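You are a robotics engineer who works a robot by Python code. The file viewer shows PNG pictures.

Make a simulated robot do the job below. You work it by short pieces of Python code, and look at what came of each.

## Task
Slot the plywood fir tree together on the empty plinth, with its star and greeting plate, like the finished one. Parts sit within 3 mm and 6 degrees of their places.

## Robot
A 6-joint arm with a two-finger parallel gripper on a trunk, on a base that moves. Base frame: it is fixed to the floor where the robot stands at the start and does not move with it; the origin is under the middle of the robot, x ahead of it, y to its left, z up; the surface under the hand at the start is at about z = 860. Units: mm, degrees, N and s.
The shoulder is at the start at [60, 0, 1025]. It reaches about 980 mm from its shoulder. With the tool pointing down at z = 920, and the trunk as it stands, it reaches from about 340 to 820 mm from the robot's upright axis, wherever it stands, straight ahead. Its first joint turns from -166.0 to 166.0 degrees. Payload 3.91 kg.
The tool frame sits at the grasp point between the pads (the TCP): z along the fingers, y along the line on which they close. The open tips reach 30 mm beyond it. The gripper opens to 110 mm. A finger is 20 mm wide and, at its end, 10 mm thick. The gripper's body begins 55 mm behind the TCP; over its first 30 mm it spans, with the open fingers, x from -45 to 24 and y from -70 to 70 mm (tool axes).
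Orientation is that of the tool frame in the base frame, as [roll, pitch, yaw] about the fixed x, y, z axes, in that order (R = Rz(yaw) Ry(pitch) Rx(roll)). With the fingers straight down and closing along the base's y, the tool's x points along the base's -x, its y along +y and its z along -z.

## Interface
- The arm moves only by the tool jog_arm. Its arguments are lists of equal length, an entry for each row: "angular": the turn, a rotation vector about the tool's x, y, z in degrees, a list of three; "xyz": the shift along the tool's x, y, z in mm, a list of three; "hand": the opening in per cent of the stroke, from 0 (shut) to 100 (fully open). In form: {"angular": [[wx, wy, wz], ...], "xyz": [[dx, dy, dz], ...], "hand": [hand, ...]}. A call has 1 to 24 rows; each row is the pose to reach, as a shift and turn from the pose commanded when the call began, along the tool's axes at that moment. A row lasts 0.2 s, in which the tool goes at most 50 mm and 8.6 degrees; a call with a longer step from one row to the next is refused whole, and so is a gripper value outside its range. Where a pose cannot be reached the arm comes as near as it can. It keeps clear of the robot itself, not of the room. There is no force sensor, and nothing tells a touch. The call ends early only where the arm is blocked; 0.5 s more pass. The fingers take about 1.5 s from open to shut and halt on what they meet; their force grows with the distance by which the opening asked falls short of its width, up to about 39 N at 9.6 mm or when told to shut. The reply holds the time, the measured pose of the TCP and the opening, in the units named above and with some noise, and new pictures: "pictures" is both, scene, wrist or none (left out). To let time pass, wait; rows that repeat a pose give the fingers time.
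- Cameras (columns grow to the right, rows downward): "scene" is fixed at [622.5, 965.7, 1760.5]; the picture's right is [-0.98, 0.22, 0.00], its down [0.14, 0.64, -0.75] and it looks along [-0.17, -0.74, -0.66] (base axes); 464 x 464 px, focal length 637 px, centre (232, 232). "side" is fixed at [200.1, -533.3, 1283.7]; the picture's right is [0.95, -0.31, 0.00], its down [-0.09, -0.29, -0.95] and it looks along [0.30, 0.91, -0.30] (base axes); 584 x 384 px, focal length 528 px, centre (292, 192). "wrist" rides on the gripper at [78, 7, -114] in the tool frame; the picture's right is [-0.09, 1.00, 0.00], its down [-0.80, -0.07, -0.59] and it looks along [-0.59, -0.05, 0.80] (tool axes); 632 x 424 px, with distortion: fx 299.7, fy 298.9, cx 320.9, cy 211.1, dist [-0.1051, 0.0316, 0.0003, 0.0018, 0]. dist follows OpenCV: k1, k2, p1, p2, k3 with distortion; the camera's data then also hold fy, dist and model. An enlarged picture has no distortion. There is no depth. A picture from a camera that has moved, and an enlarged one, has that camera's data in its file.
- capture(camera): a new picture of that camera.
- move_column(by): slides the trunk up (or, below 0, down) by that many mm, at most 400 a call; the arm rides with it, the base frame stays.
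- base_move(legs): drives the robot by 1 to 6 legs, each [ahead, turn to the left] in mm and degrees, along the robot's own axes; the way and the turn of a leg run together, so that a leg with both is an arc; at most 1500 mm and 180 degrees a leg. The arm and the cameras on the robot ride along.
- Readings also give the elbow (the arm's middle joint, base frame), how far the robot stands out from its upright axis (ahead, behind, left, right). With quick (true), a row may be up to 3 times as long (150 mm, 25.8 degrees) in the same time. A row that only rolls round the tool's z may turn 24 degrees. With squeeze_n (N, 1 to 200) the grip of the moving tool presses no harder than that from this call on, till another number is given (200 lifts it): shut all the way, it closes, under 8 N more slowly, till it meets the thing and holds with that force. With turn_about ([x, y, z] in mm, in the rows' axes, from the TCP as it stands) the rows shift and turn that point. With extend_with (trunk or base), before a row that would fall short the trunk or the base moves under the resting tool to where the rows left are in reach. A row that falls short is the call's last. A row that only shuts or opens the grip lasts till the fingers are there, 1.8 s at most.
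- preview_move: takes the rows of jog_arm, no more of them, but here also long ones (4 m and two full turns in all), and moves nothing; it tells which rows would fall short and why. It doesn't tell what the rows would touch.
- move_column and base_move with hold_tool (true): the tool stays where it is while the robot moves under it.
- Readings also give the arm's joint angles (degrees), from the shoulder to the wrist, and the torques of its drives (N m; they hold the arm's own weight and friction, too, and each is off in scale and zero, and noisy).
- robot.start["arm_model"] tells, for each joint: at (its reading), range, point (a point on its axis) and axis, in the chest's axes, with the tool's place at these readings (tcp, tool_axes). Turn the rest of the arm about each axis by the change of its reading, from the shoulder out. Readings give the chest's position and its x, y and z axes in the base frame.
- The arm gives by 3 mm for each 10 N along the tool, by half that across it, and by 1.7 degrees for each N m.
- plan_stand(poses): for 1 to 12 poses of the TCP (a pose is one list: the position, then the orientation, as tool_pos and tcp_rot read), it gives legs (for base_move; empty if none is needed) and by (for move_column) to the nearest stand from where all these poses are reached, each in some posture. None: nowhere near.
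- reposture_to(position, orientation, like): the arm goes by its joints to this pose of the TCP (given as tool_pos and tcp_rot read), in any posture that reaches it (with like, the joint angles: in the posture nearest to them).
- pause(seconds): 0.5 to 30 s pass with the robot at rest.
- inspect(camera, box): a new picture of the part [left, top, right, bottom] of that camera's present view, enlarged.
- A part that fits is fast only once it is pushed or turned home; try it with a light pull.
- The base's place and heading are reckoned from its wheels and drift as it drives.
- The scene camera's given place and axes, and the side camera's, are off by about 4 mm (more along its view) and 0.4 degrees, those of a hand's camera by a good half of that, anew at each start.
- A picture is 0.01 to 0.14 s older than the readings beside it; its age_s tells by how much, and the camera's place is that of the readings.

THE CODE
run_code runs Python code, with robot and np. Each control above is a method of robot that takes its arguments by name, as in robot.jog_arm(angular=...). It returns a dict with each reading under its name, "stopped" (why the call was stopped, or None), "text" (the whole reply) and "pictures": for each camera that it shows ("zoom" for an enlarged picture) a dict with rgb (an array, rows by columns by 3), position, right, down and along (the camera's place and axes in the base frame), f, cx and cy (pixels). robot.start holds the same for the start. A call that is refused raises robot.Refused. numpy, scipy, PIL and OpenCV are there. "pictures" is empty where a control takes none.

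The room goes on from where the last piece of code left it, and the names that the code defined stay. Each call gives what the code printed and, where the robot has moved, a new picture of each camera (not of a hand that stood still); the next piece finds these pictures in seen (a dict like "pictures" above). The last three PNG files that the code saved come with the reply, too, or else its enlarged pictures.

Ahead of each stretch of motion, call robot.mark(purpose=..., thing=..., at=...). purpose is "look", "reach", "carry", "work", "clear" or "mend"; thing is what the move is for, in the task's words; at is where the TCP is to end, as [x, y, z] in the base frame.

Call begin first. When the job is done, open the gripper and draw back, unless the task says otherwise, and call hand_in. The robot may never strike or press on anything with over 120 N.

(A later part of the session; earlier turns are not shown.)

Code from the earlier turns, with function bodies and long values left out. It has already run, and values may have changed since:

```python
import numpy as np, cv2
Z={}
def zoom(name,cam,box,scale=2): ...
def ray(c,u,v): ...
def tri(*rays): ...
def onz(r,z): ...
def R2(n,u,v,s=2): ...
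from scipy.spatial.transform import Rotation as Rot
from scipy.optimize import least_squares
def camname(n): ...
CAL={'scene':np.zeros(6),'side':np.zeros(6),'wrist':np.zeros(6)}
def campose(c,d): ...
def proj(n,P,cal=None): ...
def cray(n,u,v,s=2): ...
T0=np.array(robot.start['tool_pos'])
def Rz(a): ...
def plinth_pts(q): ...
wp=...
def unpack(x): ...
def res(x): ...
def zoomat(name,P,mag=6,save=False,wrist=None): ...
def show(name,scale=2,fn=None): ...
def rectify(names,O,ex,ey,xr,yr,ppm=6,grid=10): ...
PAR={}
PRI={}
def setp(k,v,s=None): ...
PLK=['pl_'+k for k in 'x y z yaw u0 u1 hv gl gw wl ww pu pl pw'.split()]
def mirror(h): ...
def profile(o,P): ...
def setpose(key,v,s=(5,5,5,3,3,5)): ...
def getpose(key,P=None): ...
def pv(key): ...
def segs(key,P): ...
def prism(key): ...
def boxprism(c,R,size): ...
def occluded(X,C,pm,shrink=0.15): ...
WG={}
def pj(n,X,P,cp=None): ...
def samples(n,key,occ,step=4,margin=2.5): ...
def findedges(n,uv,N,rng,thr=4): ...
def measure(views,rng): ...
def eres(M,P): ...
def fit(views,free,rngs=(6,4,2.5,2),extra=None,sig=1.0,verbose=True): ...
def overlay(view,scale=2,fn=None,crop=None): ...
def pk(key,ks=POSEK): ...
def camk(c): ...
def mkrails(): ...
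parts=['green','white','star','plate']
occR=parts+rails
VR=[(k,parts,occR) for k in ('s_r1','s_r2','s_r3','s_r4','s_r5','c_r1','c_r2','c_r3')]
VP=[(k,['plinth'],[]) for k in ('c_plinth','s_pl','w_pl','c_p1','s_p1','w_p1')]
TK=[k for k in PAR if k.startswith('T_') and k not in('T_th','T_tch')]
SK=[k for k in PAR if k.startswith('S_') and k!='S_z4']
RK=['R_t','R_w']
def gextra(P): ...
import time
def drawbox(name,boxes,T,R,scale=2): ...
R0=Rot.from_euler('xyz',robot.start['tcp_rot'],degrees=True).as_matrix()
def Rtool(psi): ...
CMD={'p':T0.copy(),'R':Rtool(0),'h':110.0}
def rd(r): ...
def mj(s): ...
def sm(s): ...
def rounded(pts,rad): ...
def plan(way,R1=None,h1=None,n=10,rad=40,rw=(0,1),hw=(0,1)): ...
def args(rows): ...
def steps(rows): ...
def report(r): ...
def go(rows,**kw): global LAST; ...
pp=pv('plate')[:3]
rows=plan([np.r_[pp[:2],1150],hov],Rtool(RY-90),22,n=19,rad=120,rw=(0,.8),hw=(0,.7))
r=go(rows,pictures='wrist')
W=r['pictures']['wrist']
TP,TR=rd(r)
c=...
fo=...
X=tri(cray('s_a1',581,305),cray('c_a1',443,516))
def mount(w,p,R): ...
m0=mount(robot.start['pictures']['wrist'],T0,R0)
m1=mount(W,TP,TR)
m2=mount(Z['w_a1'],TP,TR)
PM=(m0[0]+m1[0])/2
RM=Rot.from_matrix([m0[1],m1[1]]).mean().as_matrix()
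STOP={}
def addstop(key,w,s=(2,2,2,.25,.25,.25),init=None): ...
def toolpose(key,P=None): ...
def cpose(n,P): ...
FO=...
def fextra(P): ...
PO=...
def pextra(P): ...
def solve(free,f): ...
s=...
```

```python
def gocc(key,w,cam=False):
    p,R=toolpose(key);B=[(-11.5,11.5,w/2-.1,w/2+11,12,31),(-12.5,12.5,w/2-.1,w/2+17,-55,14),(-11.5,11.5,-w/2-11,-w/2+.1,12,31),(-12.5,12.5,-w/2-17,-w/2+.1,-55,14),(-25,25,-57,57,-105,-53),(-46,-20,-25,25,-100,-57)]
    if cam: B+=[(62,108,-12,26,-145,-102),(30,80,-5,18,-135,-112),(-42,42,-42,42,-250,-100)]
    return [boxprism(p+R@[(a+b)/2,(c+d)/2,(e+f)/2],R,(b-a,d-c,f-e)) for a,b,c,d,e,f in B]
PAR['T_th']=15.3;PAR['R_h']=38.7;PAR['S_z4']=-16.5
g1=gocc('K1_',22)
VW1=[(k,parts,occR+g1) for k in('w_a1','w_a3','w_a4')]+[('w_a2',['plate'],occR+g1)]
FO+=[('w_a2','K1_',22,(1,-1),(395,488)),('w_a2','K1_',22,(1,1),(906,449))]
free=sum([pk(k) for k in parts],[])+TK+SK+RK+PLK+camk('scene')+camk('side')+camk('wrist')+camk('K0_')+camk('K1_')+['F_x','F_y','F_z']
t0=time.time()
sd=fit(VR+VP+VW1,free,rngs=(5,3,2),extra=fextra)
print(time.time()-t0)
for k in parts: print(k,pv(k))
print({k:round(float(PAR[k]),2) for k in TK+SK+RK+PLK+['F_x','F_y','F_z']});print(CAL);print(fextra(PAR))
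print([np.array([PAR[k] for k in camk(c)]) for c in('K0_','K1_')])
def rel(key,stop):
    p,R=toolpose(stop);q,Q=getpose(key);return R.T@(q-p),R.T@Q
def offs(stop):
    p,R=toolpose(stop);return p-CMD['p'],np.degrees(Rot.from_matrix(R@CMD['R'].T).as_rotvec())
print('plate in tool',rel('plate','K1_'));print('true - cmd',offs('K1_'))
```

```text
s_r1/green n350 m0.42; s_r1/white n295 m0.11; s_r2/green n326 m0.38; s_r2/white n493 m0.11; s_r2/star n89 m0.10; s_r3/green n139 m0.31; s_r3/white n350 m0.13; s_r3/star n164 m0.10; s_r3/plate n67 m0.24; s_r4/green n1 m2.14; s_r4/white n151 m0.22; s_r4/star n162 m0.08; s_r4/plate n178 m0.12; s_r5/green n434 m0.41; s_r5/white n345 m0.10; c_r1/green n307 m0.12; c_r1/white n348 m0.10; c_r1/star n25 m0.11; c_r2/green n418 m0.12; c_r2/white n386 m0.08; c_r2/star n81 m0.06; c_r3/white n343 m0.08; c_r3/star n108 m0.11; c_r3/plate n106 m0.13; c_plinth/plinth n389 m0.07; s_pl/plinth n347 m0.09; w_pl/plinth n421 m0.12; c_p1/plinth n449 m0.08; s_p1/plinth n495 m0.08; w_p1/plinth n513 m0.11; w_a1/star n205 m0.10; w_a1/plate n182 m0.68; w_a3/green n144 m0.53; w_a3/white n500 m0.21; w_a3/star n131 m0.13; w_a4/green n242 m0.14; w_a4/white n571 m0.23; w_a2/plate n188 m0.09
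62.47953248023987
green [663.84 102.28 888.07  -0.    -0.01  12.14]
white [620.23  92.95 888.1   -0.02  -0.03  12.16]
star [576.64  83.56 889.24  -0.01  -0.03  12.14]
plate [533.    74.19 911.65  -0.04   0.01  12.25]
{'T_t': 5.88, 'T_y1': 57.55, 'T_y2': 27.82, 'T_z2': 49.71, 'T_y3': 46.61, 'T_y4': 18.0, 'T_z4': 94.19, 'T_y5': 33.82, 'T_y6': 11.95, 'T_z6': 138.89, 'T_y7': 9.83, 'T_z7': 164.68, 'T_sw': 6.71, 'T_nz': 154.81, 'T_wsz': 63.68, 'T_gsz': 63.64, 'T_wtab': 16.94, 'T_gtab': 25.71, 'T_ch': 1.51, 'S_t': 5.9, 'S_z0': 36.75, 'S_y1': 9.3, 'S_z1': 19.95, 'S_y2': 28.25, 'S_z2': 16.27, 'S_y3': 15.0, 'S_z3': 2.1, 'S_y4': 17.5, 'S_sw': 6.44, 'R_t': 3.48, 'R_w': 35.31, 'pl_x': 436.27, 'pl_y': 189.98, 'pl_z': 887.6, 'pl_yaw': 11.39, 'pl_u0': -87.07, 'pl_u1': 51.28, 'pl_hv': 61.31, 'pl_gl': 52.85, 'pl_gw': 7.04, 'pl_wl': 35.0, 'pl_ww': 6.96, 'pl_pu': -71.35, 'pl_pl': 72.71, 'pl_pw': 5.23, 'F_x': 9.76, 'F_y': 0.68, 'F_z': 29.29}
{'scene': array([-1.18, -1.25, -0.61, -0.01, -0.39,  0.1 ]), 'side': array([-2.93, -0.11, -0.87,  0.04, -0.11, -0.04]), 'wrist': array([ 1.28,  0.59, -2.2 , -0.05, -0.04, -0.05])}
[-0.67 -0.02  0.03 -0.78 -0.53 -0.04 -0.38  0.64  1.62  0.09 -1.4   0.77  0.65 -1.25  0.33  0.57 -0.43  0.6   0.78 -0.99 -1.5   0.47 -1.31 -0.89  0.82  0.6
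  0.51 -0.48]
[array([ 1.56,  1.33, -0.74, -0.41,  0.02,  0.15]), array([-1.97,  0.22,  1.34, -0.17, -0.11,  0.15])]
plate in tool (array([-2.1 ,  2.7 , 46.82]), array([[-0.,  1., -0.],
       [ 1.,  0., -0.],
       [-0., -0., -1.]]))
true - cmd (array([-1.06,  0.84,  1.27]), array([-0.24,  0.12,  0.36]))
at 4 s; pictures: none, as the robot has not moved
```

```python
RY=12.15;nR=Rz(RY)[:,0];tR=Rz(RY)[:,1]
def cmdfor(p,R,off): return np.array(p,float)-off[0],Rot.from_rotvec(-np.radians(off[1])).as_matrix()@R
OFF=offs('K1_');pp=pv('plate')[:3]
tp_,tR_=cmdfor(pp+[0,0,13],Rtool(RY-90),OFF)
robot.mark(purpose='reach',thing='greeting plate',at=tp_.tolist())
rows=plan([np.r_[tp_[:2],CMD['p'][2]-12],tp_],tR_,16,n=5,rad=8)
r=go(rows,pictures='wrist')
NS=[1]
def newstop(r,off=None):
    NS[0]+=1;k=f'K{NS[0]}_';w=r['pictures']['wrist'];addstop(k,w,s=(3,3,3,.4,.4,.4))
    off=off or OFF;p,R=STOP[k]
    d=np.r_[CMD['p']+off[0]-p,np.degrees((Rot.from_rotvec(np.radians(off[1]))*Rot.from_matrix(CMD['R']@R.T)).as_rotvec())]
    for i in range(6): PAR[f'{k}{i}']=d[i]
    return k,w
def wz(name,k,w,P,mag): zoomat(name,P,mag=mag,wrist=w);WG[name]=k;return name
K,W=newstop(r);g=gocc(K,16)
V=[(wz('w_b1',K,W,pp,3),parts,occR+g),(wz('w_b2',K,W,pv('white')[:3]+[0,0,50],2.2),parts,occR+g)]
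sd=fit(V,camk(K),rngs=(12,6,3,2))
print('plate in tool',rel('plate',K));print('true - cmd',offs(K))
overlay(V[0],fn='o1');overlay(V[1],fn='o2')
```

```text
t 6.2 stopped None pos [536.1  73.6 922.3] err [ 2.04  0.25 -1.08] roterr [0.04 0.28 0.21] grip 16.0
  q [-8.7, 24.7, 0.0, 112.3, 0.2, 43.1, 86.5] tq [1.01, -17.89, 0.81, -6.32, 0.12, 0.11, -0.07] chest [-0.9, 0.5, 1023.4]
w_b1/star n227 m0.19; w_b1/plate n161 m1.02; w_b2/white n353 m0.20; w_b2/star n150 m0.11
plate in tool (array([ 0.26, -0.87, 12.74]), array([[ 0.,  1.,  0.],
       [ 1., -0., -0.],
       [-0.,  0., -1.]]))
true - cmd (array([-0.11,  0.76,  1.01]), array([-0.15,  0.33,  0.44]))
at 6 s; pictures: scene, wrist, side, o1.png, o2.png
```

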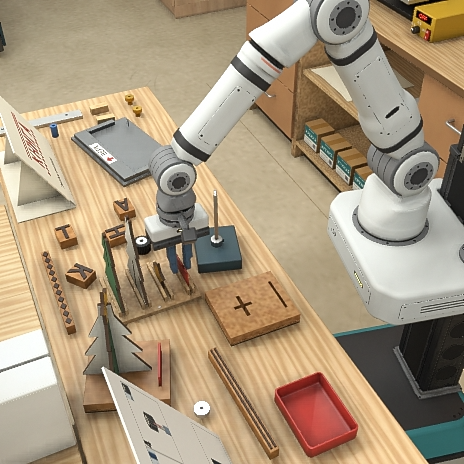

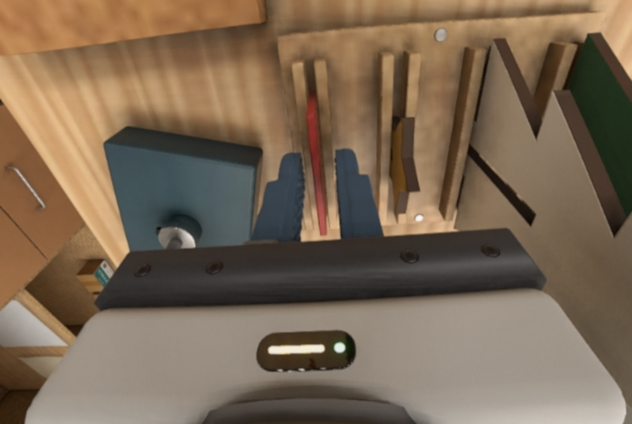

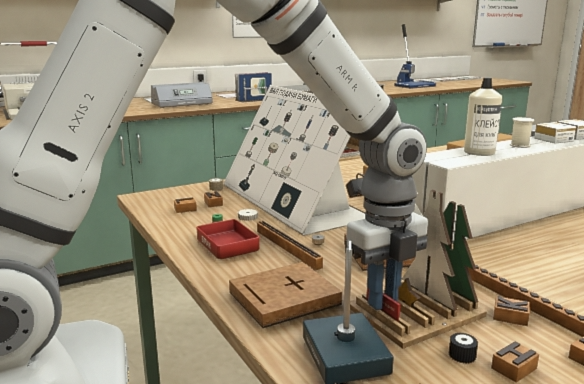

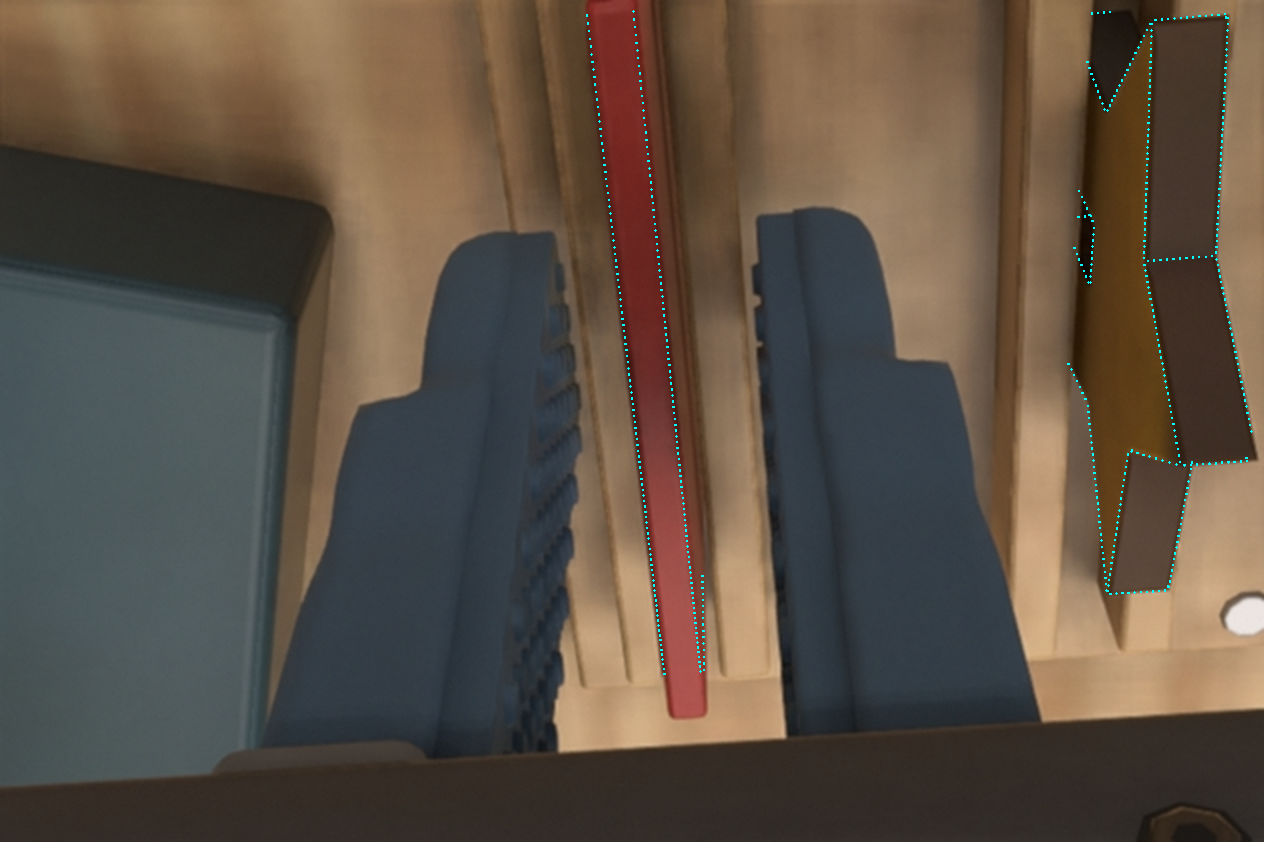

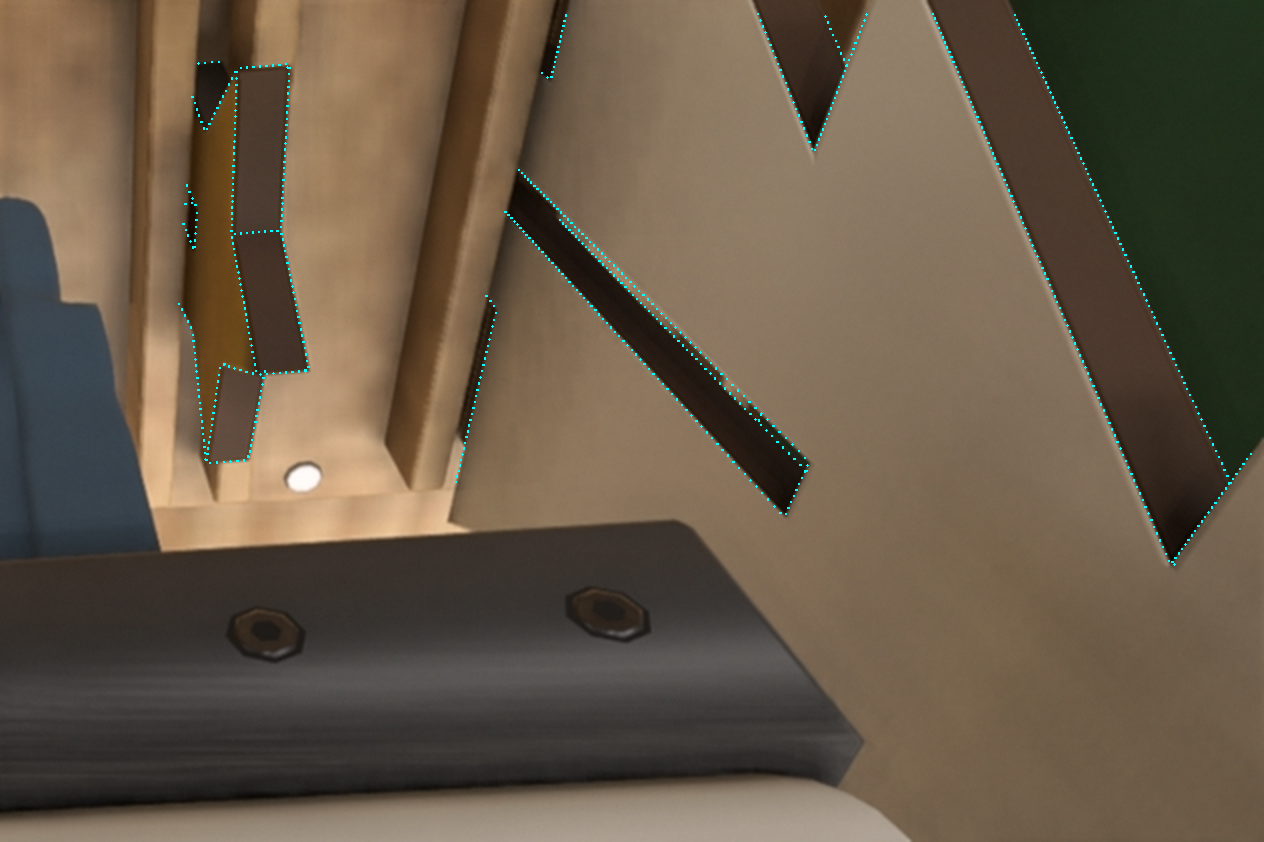

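```python
p1=CMD['p']-0.6*nR
rows=[(p1,CMD['R'],10),(p1,CMD['R'],0),(p1,CMD['R'],0)]
r=go(rows,pictures='wrist')
OFF=(np.array([-0.4,.8,1.1]),np.array([-.18,.25,.4]))
K,W=newstop(r);g=gocc(K,4)
V=[(wz('w_b1',K,W,pp,3),['star'],occR+g),(wz('w_b2',K,W,pv('white')[:3]+[0,0,50],2.2),['star','white'],occR+g)]
sd=fit(V,camk(K),rngs=(10,5,3,2))
print('true - cmd',offs(K))
zoomat('s_b1',pp+[0,0,0]);zoomat('c_b1',pp+[0,0,0])
gc=gocc(K,4,True)
V2=[('s_b1',['plate'],occR+gc),('c_b1',['plate'],occR+gc),('w_b1',['plate'],occR+g)]
old=pv('plate');setpose('plate',old)
sd=fit(V2,pk('plate'),rngs=(5,3,2));print(old,pv('plate'))
print('plate in tool',rel('plate',K))
overlay(V2[0],fn='o1');overlay(V2[2],fn='o2')
```

```text
t 7.2 stopped None pos [534.7  72.8 921.8] err [ 1.23 -0.43 -1.58] roterr [0.04 0.28 0.21] grip 2.8
  q [-8.7, 24.7, 0.0, 112.4, 0.2, 43.0, 86.5] tq [1.1, -17.29, 0.84, -6.11, 0.09, 0.05, -0.08] chest [-1.0, 0.6, 1023.5]
w_b1/star n229 m0.13; w_b2/star n154 m0.09; w_b2/white n374 m0.22
true - cmd (array([-0.33,  1.17,  0.81]), array([-0.18,  0.27,  0.41]))
s_b1/plate n106 m0.24; c_b1/plate n59 m0.14; w_b1/plate n89 m0.35
[533.    74.19 911.65  -0.04   0.01  12.25] [532.94  74.09 911.64  -0.49   0.23  12.05]
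plate in tool (array([-0.27, -0.23, 12.55]), array([[-0.  ,  1.  ,  0.01],
       [ 1.  ,  0.  ,  0.  ],
       [ 0.  ,  0.01, -1.  ]]))
at 7 s; pictures: scene, wrist, side, o1.png, o2.png
```

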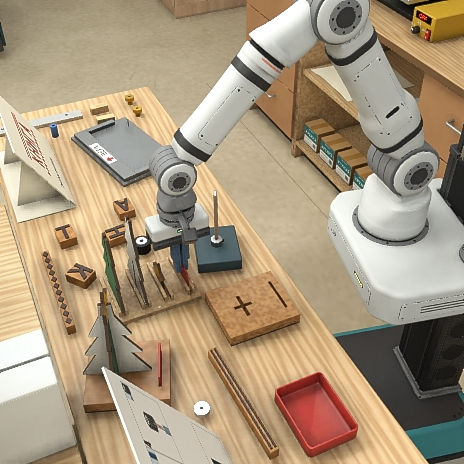

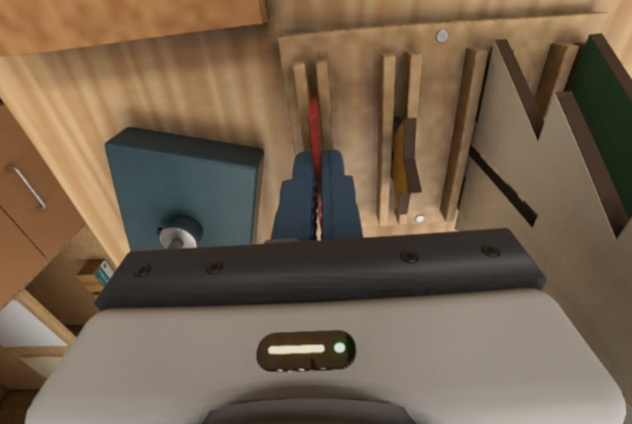

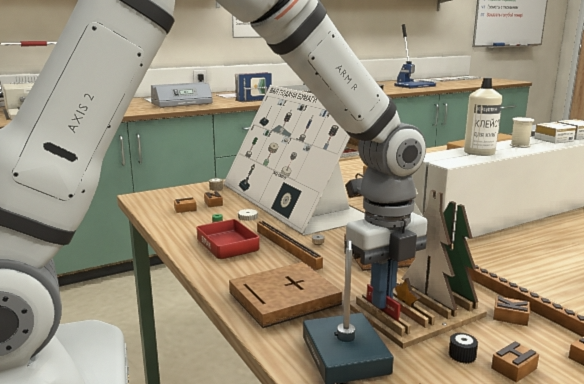

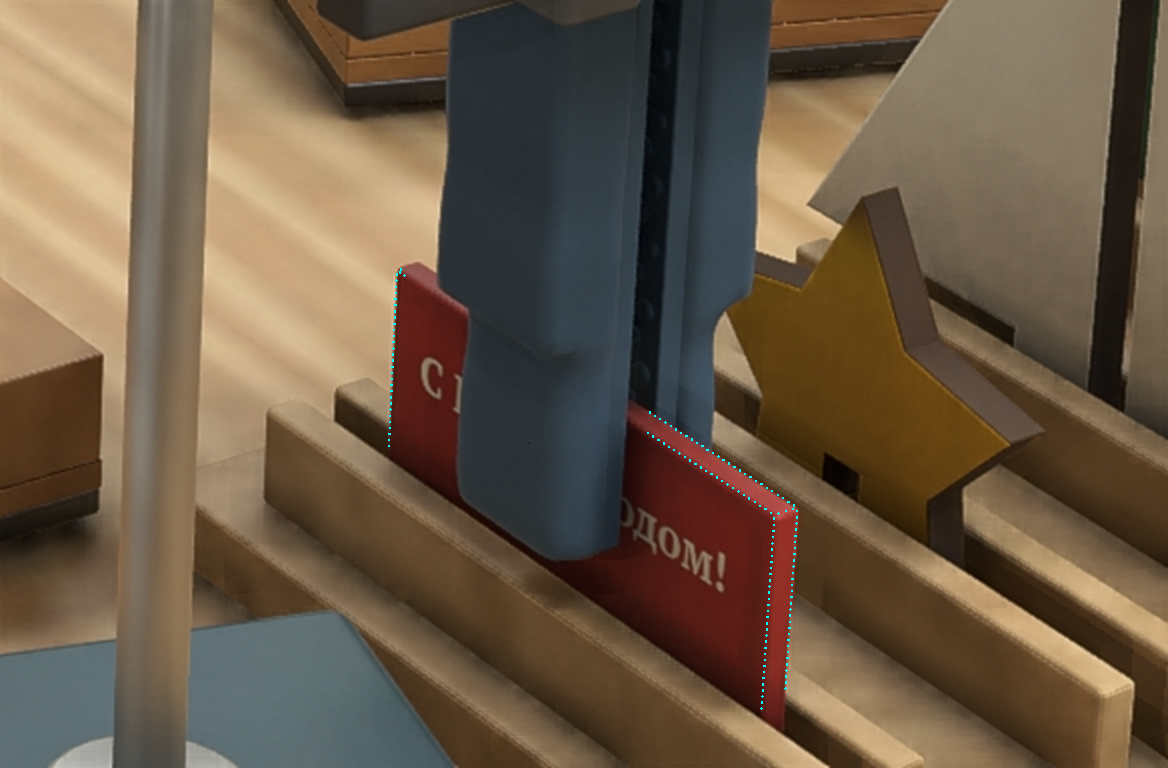

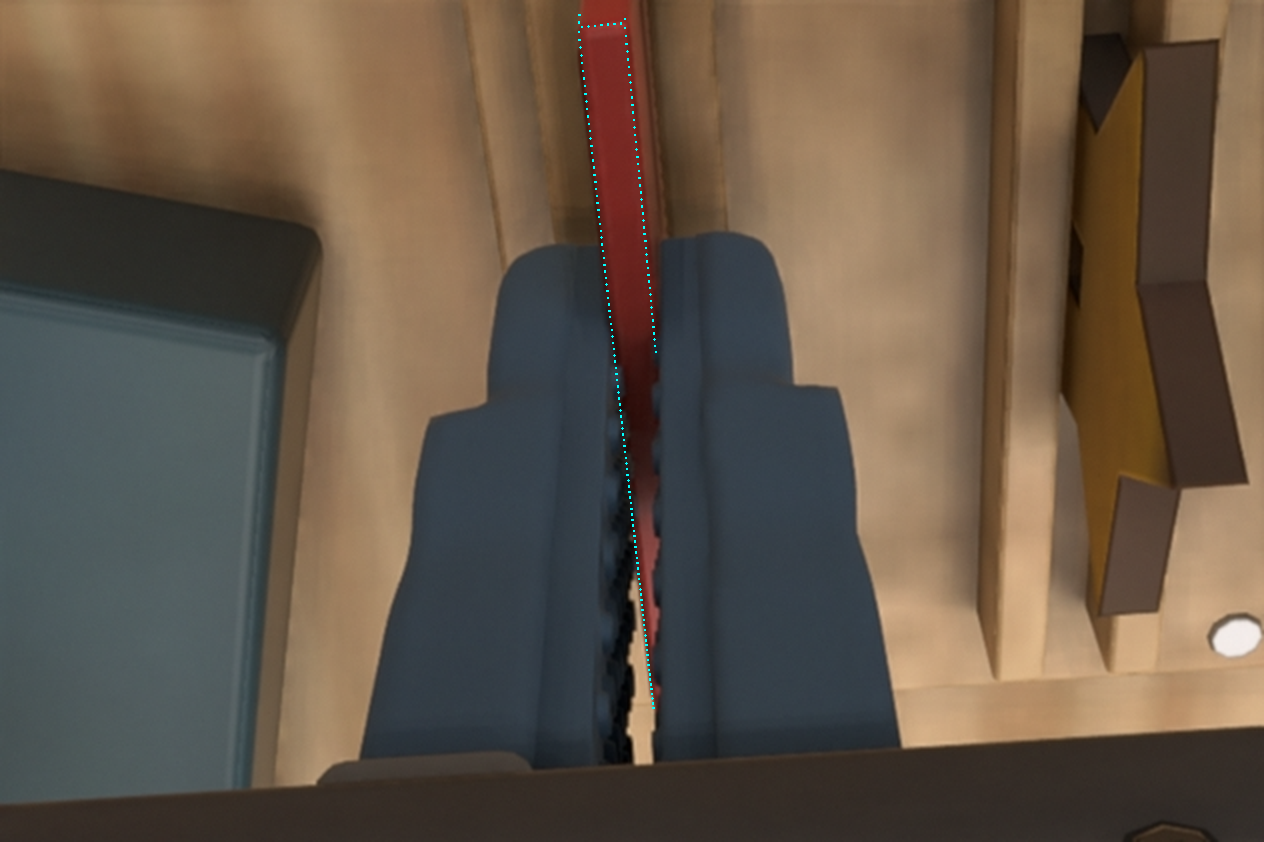

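```python
def plinth_frame(): return np.array([PAR['pl_x'],PAR['pl_y'],PAR['pl_z']]),Rz(PAR['pl_yaw'])
PC,PR=plinth_frame();slot=PC+PR@[PAR['pl_pu'],0,0]
tp_,tR_=cmdfor(np.r_[slot[:2],911.65+12.6+20.5],Rtool(PAR['pl_yaw']-90),OFF)
robot.mark(purpose='carry',thing='greeting plate',at=(tp_-[0,0,20.5]).tolist())
rows=plan([CMD['p']+[0,0,62],np.r_[tp_[:2],CMD['p'][2]+62],tp_],tR_,0,n=17,rad=[38,35],rw=(.3,.8))
print(steps(rows))
r=go(rows,pictures='wrist')
K,W=newstop(r)
def held(key,stop,G):
    p,R=toolpose(stop);Q=R@G[1];e=Rot.from_matrix(Q).as_euler('xyz',degrees=True);setpose(key,np.r_[p+R@G[0],e])
GR=(np.array([-.27,0,12.55]),np.array([[0,1.,0],[1,0,0],[0,0,-1]]))
held('plate',K,GR);pp=pv('plate')[:3];print(pp)
zoomat('s_c1',slot+[0,0,18],save=True);zoomat('c_c1',slot+[0,0,18],save=True);wz('w_c1',K,W,slot+[0,0,10],3.5);show('w_c1')
```

```text
(np.float64(23.938378269332617), np.float64(0.14208595861900145))
t 10.9 stopped None pos [367.4 173.9 943.5] err [ 0.68 -1.19 -0.15] roterr [-0.04  0.07  0.11] grip 2.7
  q [-29.7, 8.1, 0.0, 133.6, -0.2, 38.2, 108.8] tq [1.23, -10.75, 0.94, -5.56, 0.11, -0.05, -0.1] chest [-1.1, 0.6, 1023.5]
[366.37 175.62 932.2 ]
at 11 s; pictures: scene, wrist, side, s_c1.png, c_c1.png, w_c1.png
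```

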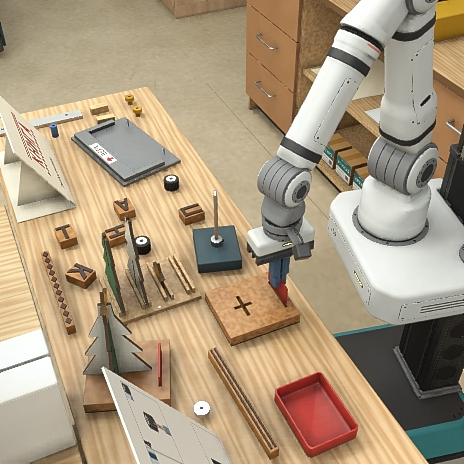

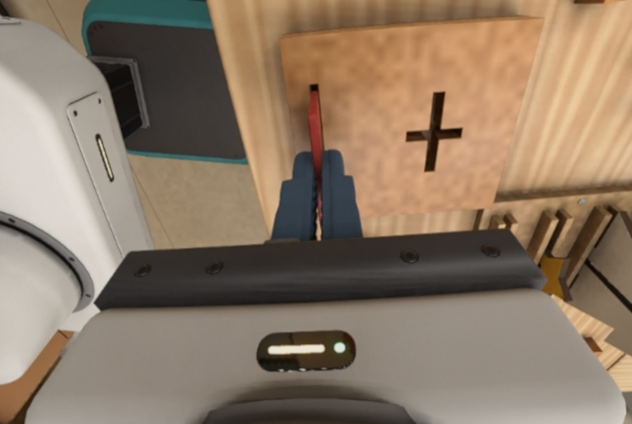

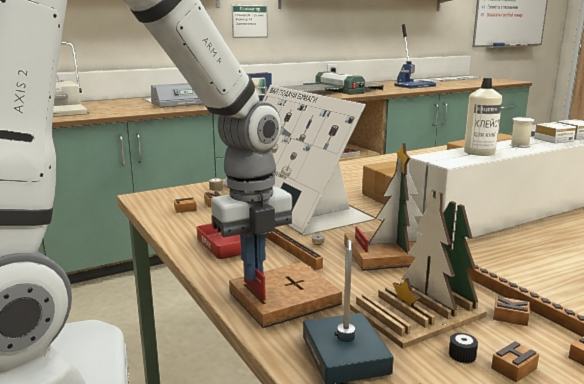

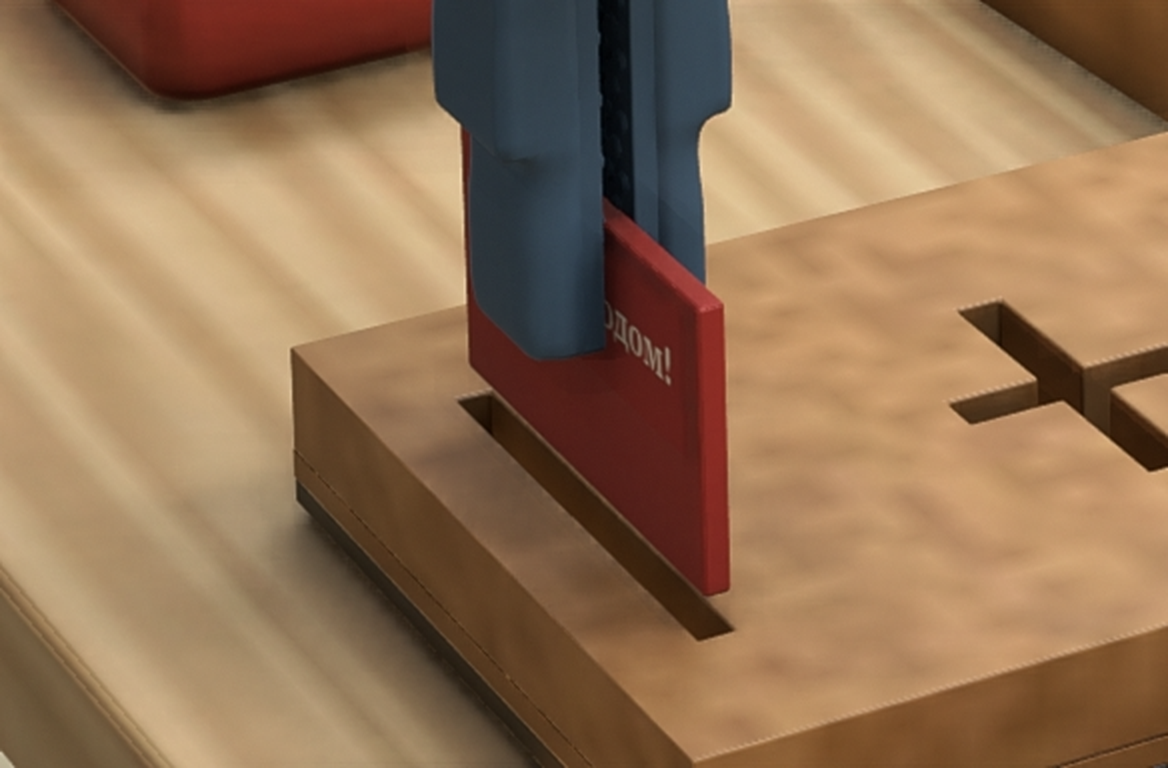

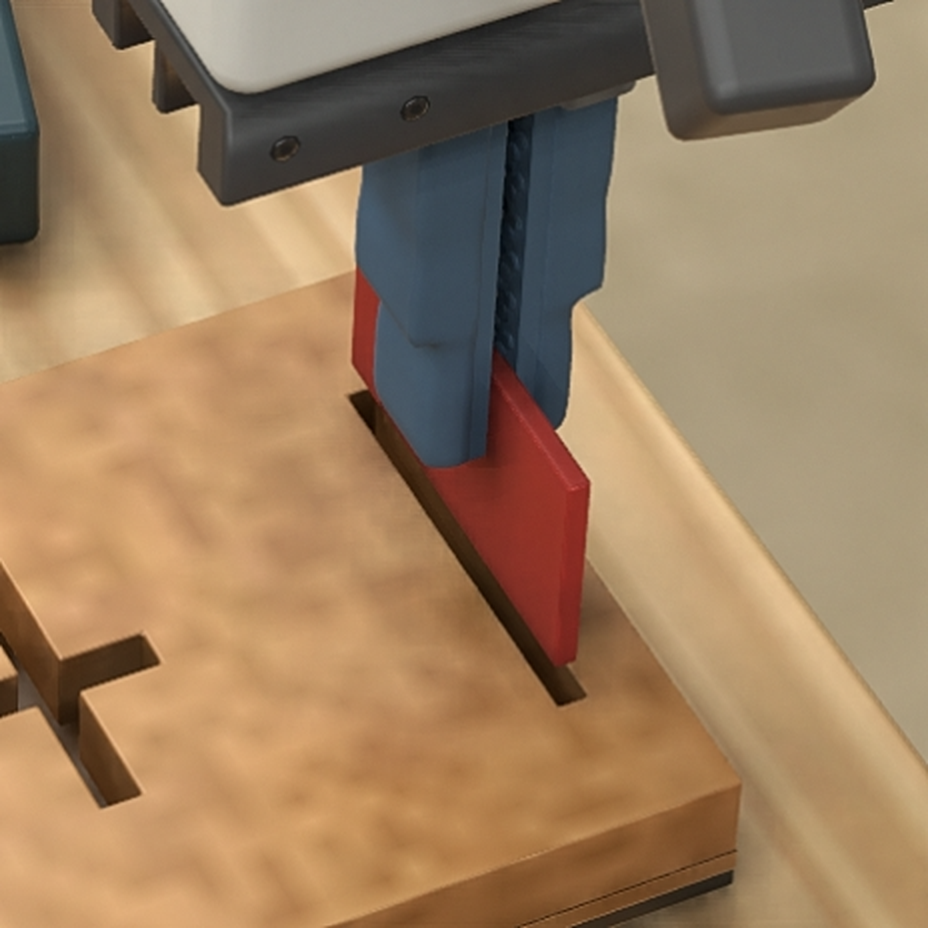

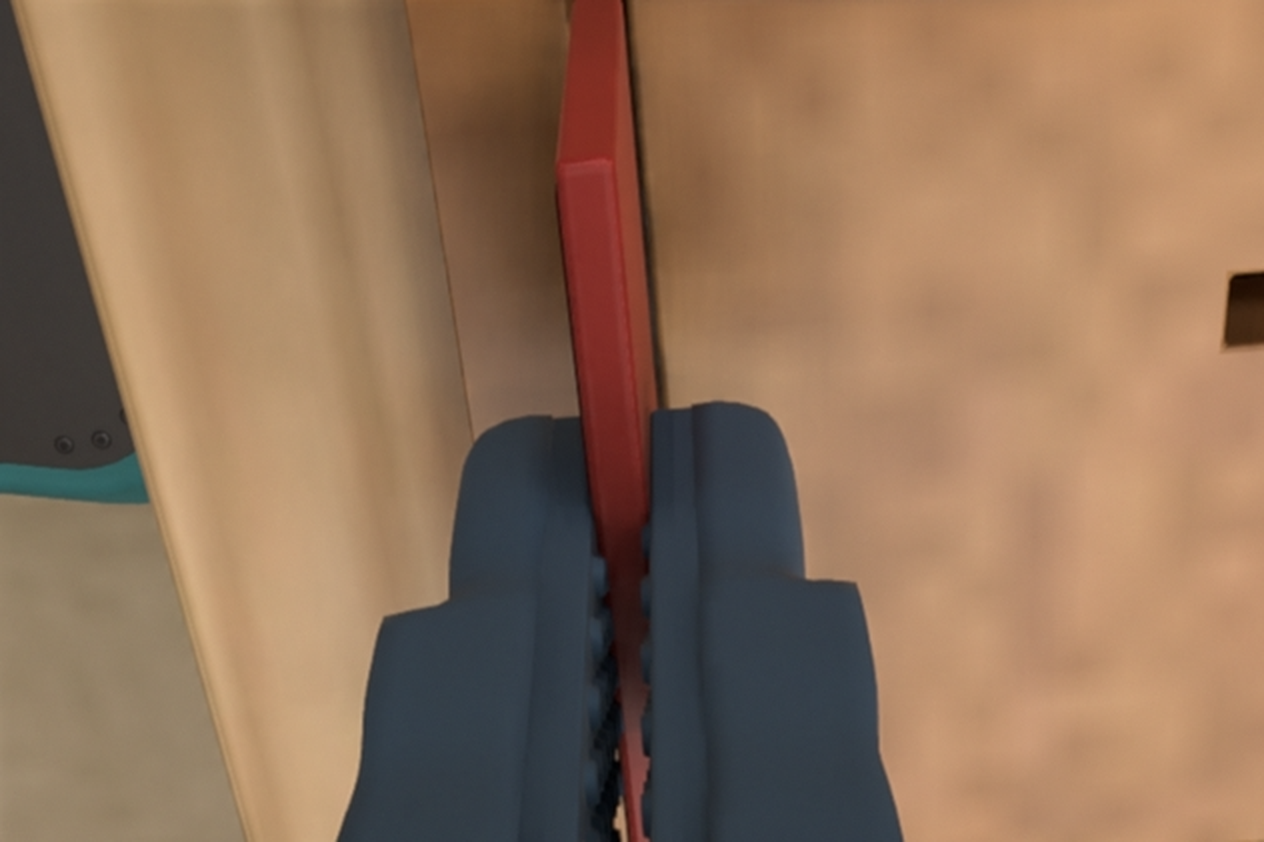

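```python
wz('w_c2',K,W,PC+PR@[-25,0,0],2);wz('w_c3',K,W,slot+PR@[0,30,10],5)
g=gocc(K,4);gc=gocc(K,4,True)
V=[('w_c2',['plinth'],['plate']+g),('w_c3',['plinth'],['plate']+g)]
sd=fit(V[:1],camk(K),rngs=(12,6,3,2))
print('true - cmd',offs(K))
held('plate',K,GR)
g=gocc(K,4);gc=gocc(K,4,True)
V2=[('s_c1',['plate','plinth'],['plate']+gc),('c_c1',['plate','plinth'],['plate']+gc),('w_c3',['plate','plinth'],['plate']+g),('w_c2',['plinth'],['plate']+g)]
sd=fit(V2,pk('plate')+['R_h','R_t','R_w']+camk(K),rngs=(5,3,2))
def inpl(key,pts):
    PC,PR=plinth_frame();p,R=getpose(key);return (np.atleast_2d(pts)@R.T+p-PC)@PR
print(pv('plate'),PAR['R_h'],PAR['R_t'],PAR['R_w'],[round(sd[k],2) for k in pk('plate')])
print('bottom corners rel. slot',inpl('plate',[[0,-PAR['R_w'],-PAR['R_h']],[0,PAR['R_w'],-PAR['R_h']]])-[PAR['pl_pu'],0,0])
print('plate in tool',rel('plate',K));print('true - cmd',offs(K))
overlay(V2[0],fn='o1');overlay(V2[1],fn='o2');overlay(V2[2],fn='o3')
```

```text
w_c2/plinth n327 m0.14
true - cmd (array([-0.25, -0.02,  2.23]), array([-0.47,  0.22,  0.12]))
s_c1/plate n146 m0.15; s_c1/plinth n365 m0.11; c_c1/plate n86 m0.29; c_c1/plinth n234 m0.15; w_c3/plate n172 m0.12; w_c3/plinth n166 m0.28; w_c2/plinth n327 m0.16
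[366.46 174.7  932.93  -0.2   -0.36  10.99] 39.023293357528885 3.6046193952863343 35.37729744632829 [np.float64(0.04), np.float64(0.08), np.float64(0.09), np.float64(0.11), np.float64(0.06), np.float64(0.07)]
bottom corners rel. slot [[ -0.09 -36.7    6.42]
 [  0.4   34.05   6.18]]
plate in tool (array([-0.25, -0.18, 12.94]), array([[-0.  ,  1.  , -0.  ],
       [ 1.  ,  0.  , -0.01],
       [-0.01, -0.  , -1.  ]]))
true - cmd (array([-0.12, -0.04,  2.22]), array([-0.47,  0.28,  0.11]))
at 11 s; pictures: o1.png, o2.png, o3.png
```

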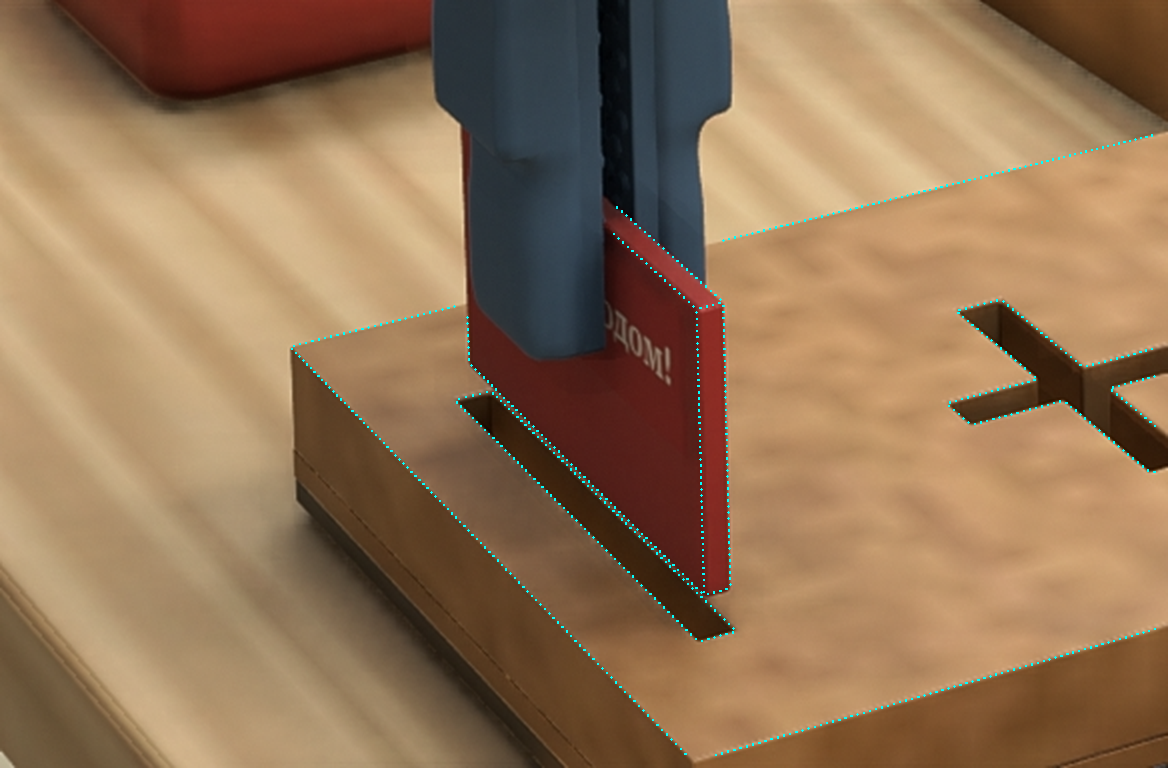

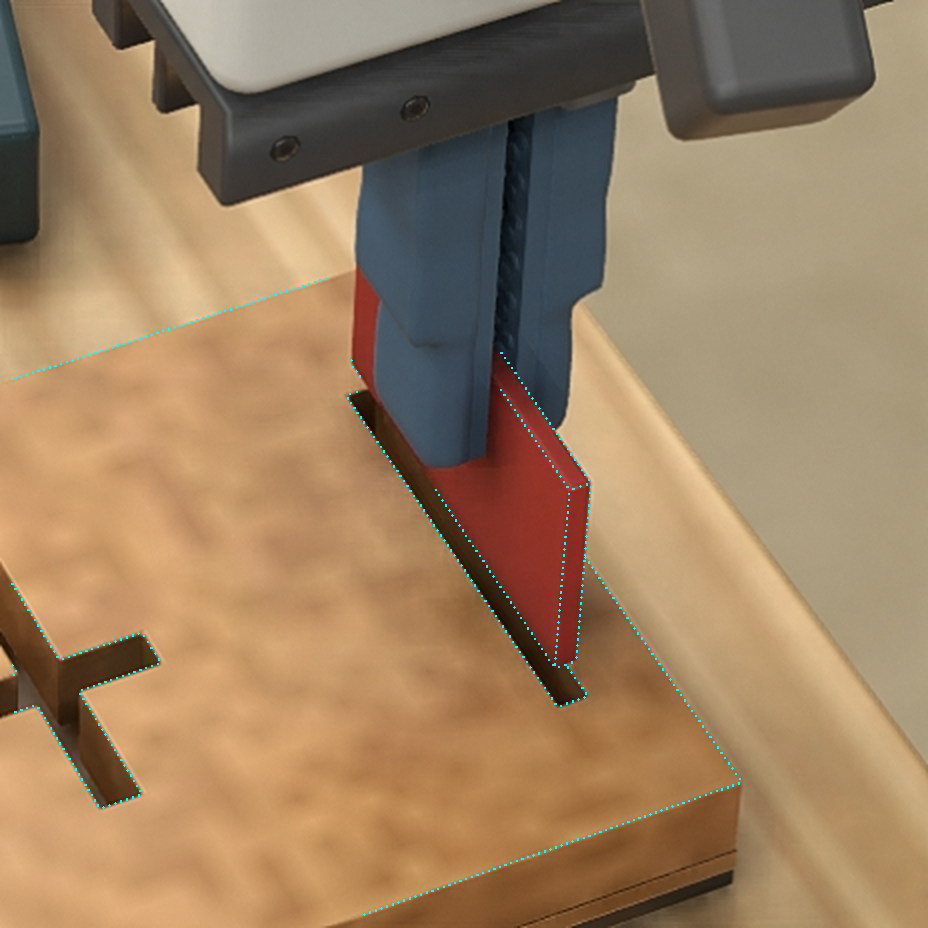

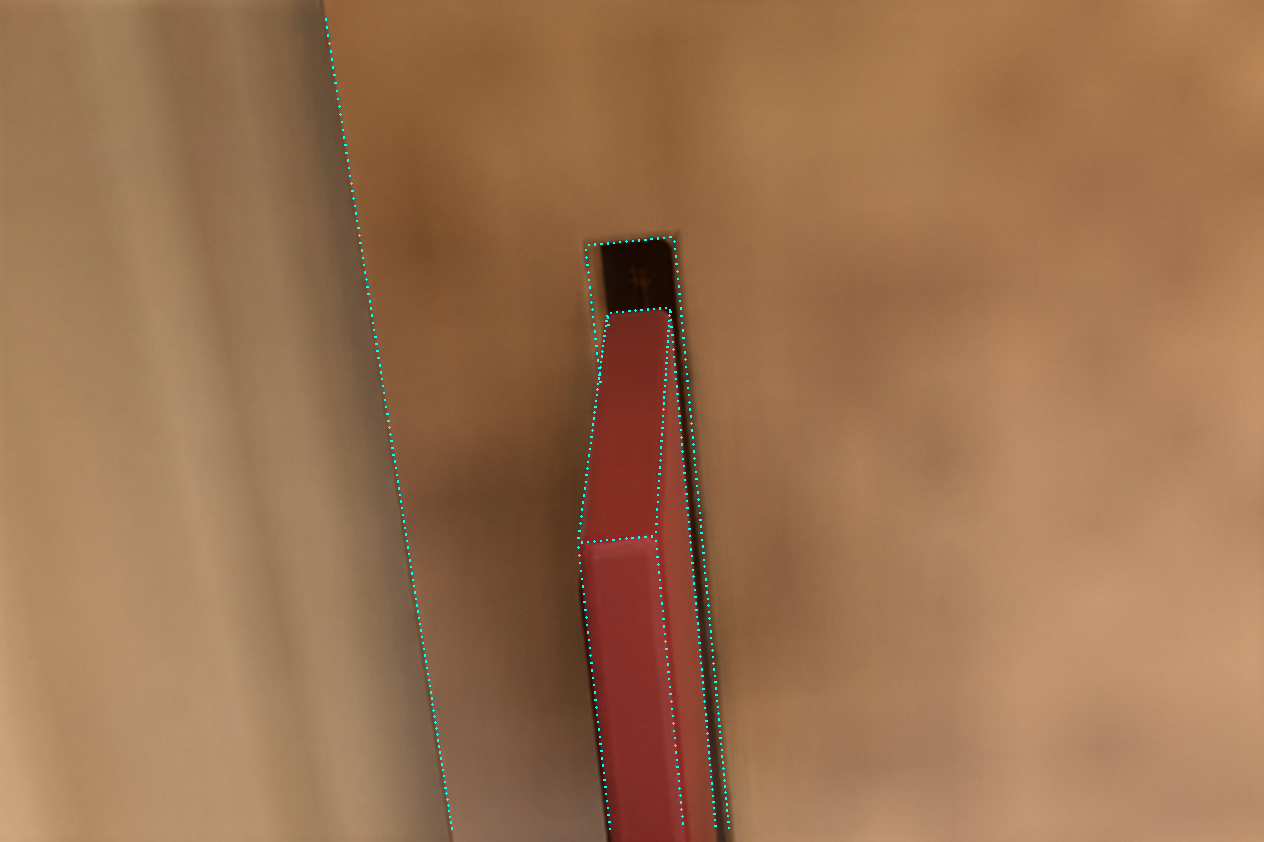

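```python
def correct(key,pd,Rd,ref=(0,0,0),kr=1.0):
    p,R=getpose(key);ref=np.array(ref,float);a=p+R@ref;b=np.array(pd,float)+Rd@ref
    dR=Rot.from_rotvec(Rot.from_matrix(Rd@R.T).as_rotvec()*kr).as_matrix()
    return b+dR@(CMD['p']-a),dR@CMD['R']
OFF=offs(K);GR=rel('plate',K)
p1,R1=correct('plate',slot+[0,0,PAR['R_h']+1.5],PR,ref=(0,0,-39))
print(p1-CMD['p'])
r=go(plan([p1],R1,0,n=3),pictures='wrist')
def measure_plate(r,show=True):
    global K,W,V2
    K,W=newstop(r)
    wz('w_c2',K,W,PC+PR@[-25,0,0],2);wz('w_c3',K,W,slot+PR@[0,30,10],5);zoomat('s_c1',slot+[0,0,15]);zoomat('c_c1',slot+[0,0,15])
    held('plate',K,GR);g=gocc(K,4)
    fit([('w_c2',['plinth'],['plate']+g)],camk(K),rngs=(10,5,2),verbose=False)
    held('plate',K,GR);g=gocc(K,4);gc=gocc(K,4,True)
    pl=plbox()
    V2=[('s_c1',['plate'],['plate',pl]+gc),('c_c1',['plate'],['plate',pl]+gc),('w_c3',['plate'],['plate',pl]+g),('w_c2',['plinth'],['plate']+g),('s_c1',['plinth'],['plate']+gc)]
    sd=fit(V2,pk('plate')+camk(K),rngs=(4,3,2))
    print(pv('plate'))
    print('bottom corners rel. slot',inpl('plate',[[0,-PAR['R_w'],-PAR['R_h']],[0,PAR['R_w'],-PAR['R_h']]])-[PAR['pl_pu'],0,0])
    print('plate in tool',rel('plate',K)[0],'true - cmd',offs(K))
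    if show: overlay(V2[0],fn='o1');overlay(V2[2],fn='o3')
def plbox():
    PC,PR=plinth_frame();return boxprism(PC+PR@[(PAR['pl_u0']+PAR['pl_u1'])/2,0,-11],PR,(PAR['pl_u1']-PAR['pl_u0'],2*PAR['pl_hv'],22))
measure_plate(r)
```

```text
[-0.07  1.16 -4.8 ]
t 12.0 stopped None pos [368.  177.1 939.2] err [1.36 0.85 0.35] roterr [ 0.09 -0.07  0.01] grip 2.7
  q [-29.6, 8.9, 0.0, 133.7, 0.6, 37.4, 107.8] tq [0.8, -11.04, 0.82, -5.47, 0.1, -0.05, -0.11] chest [-1.0, 0.6, 1023.4]
s_c1/plate n110 m0.24; c_c1/plate n85 m0.40; w_c3/plate n167 m0.13; w_c2/plinth n324 m0.20; s_c1/plinth n317 m0.10
[367.26 176.08 927.76   0.44   0.06  11.41]
bottom corners rel. slot [[  0.93 -35.07   0.86]
 [  0.91  35.68   1.41]]
plate in tool [-0.29 -0.19 13.08] true - cmd (array([0.86, 0.09, 1.99]), array([-0.03,  0.32,  0.14]))
at 12 s; pictures: scene, wrist, side, o1.png, o3.png
```

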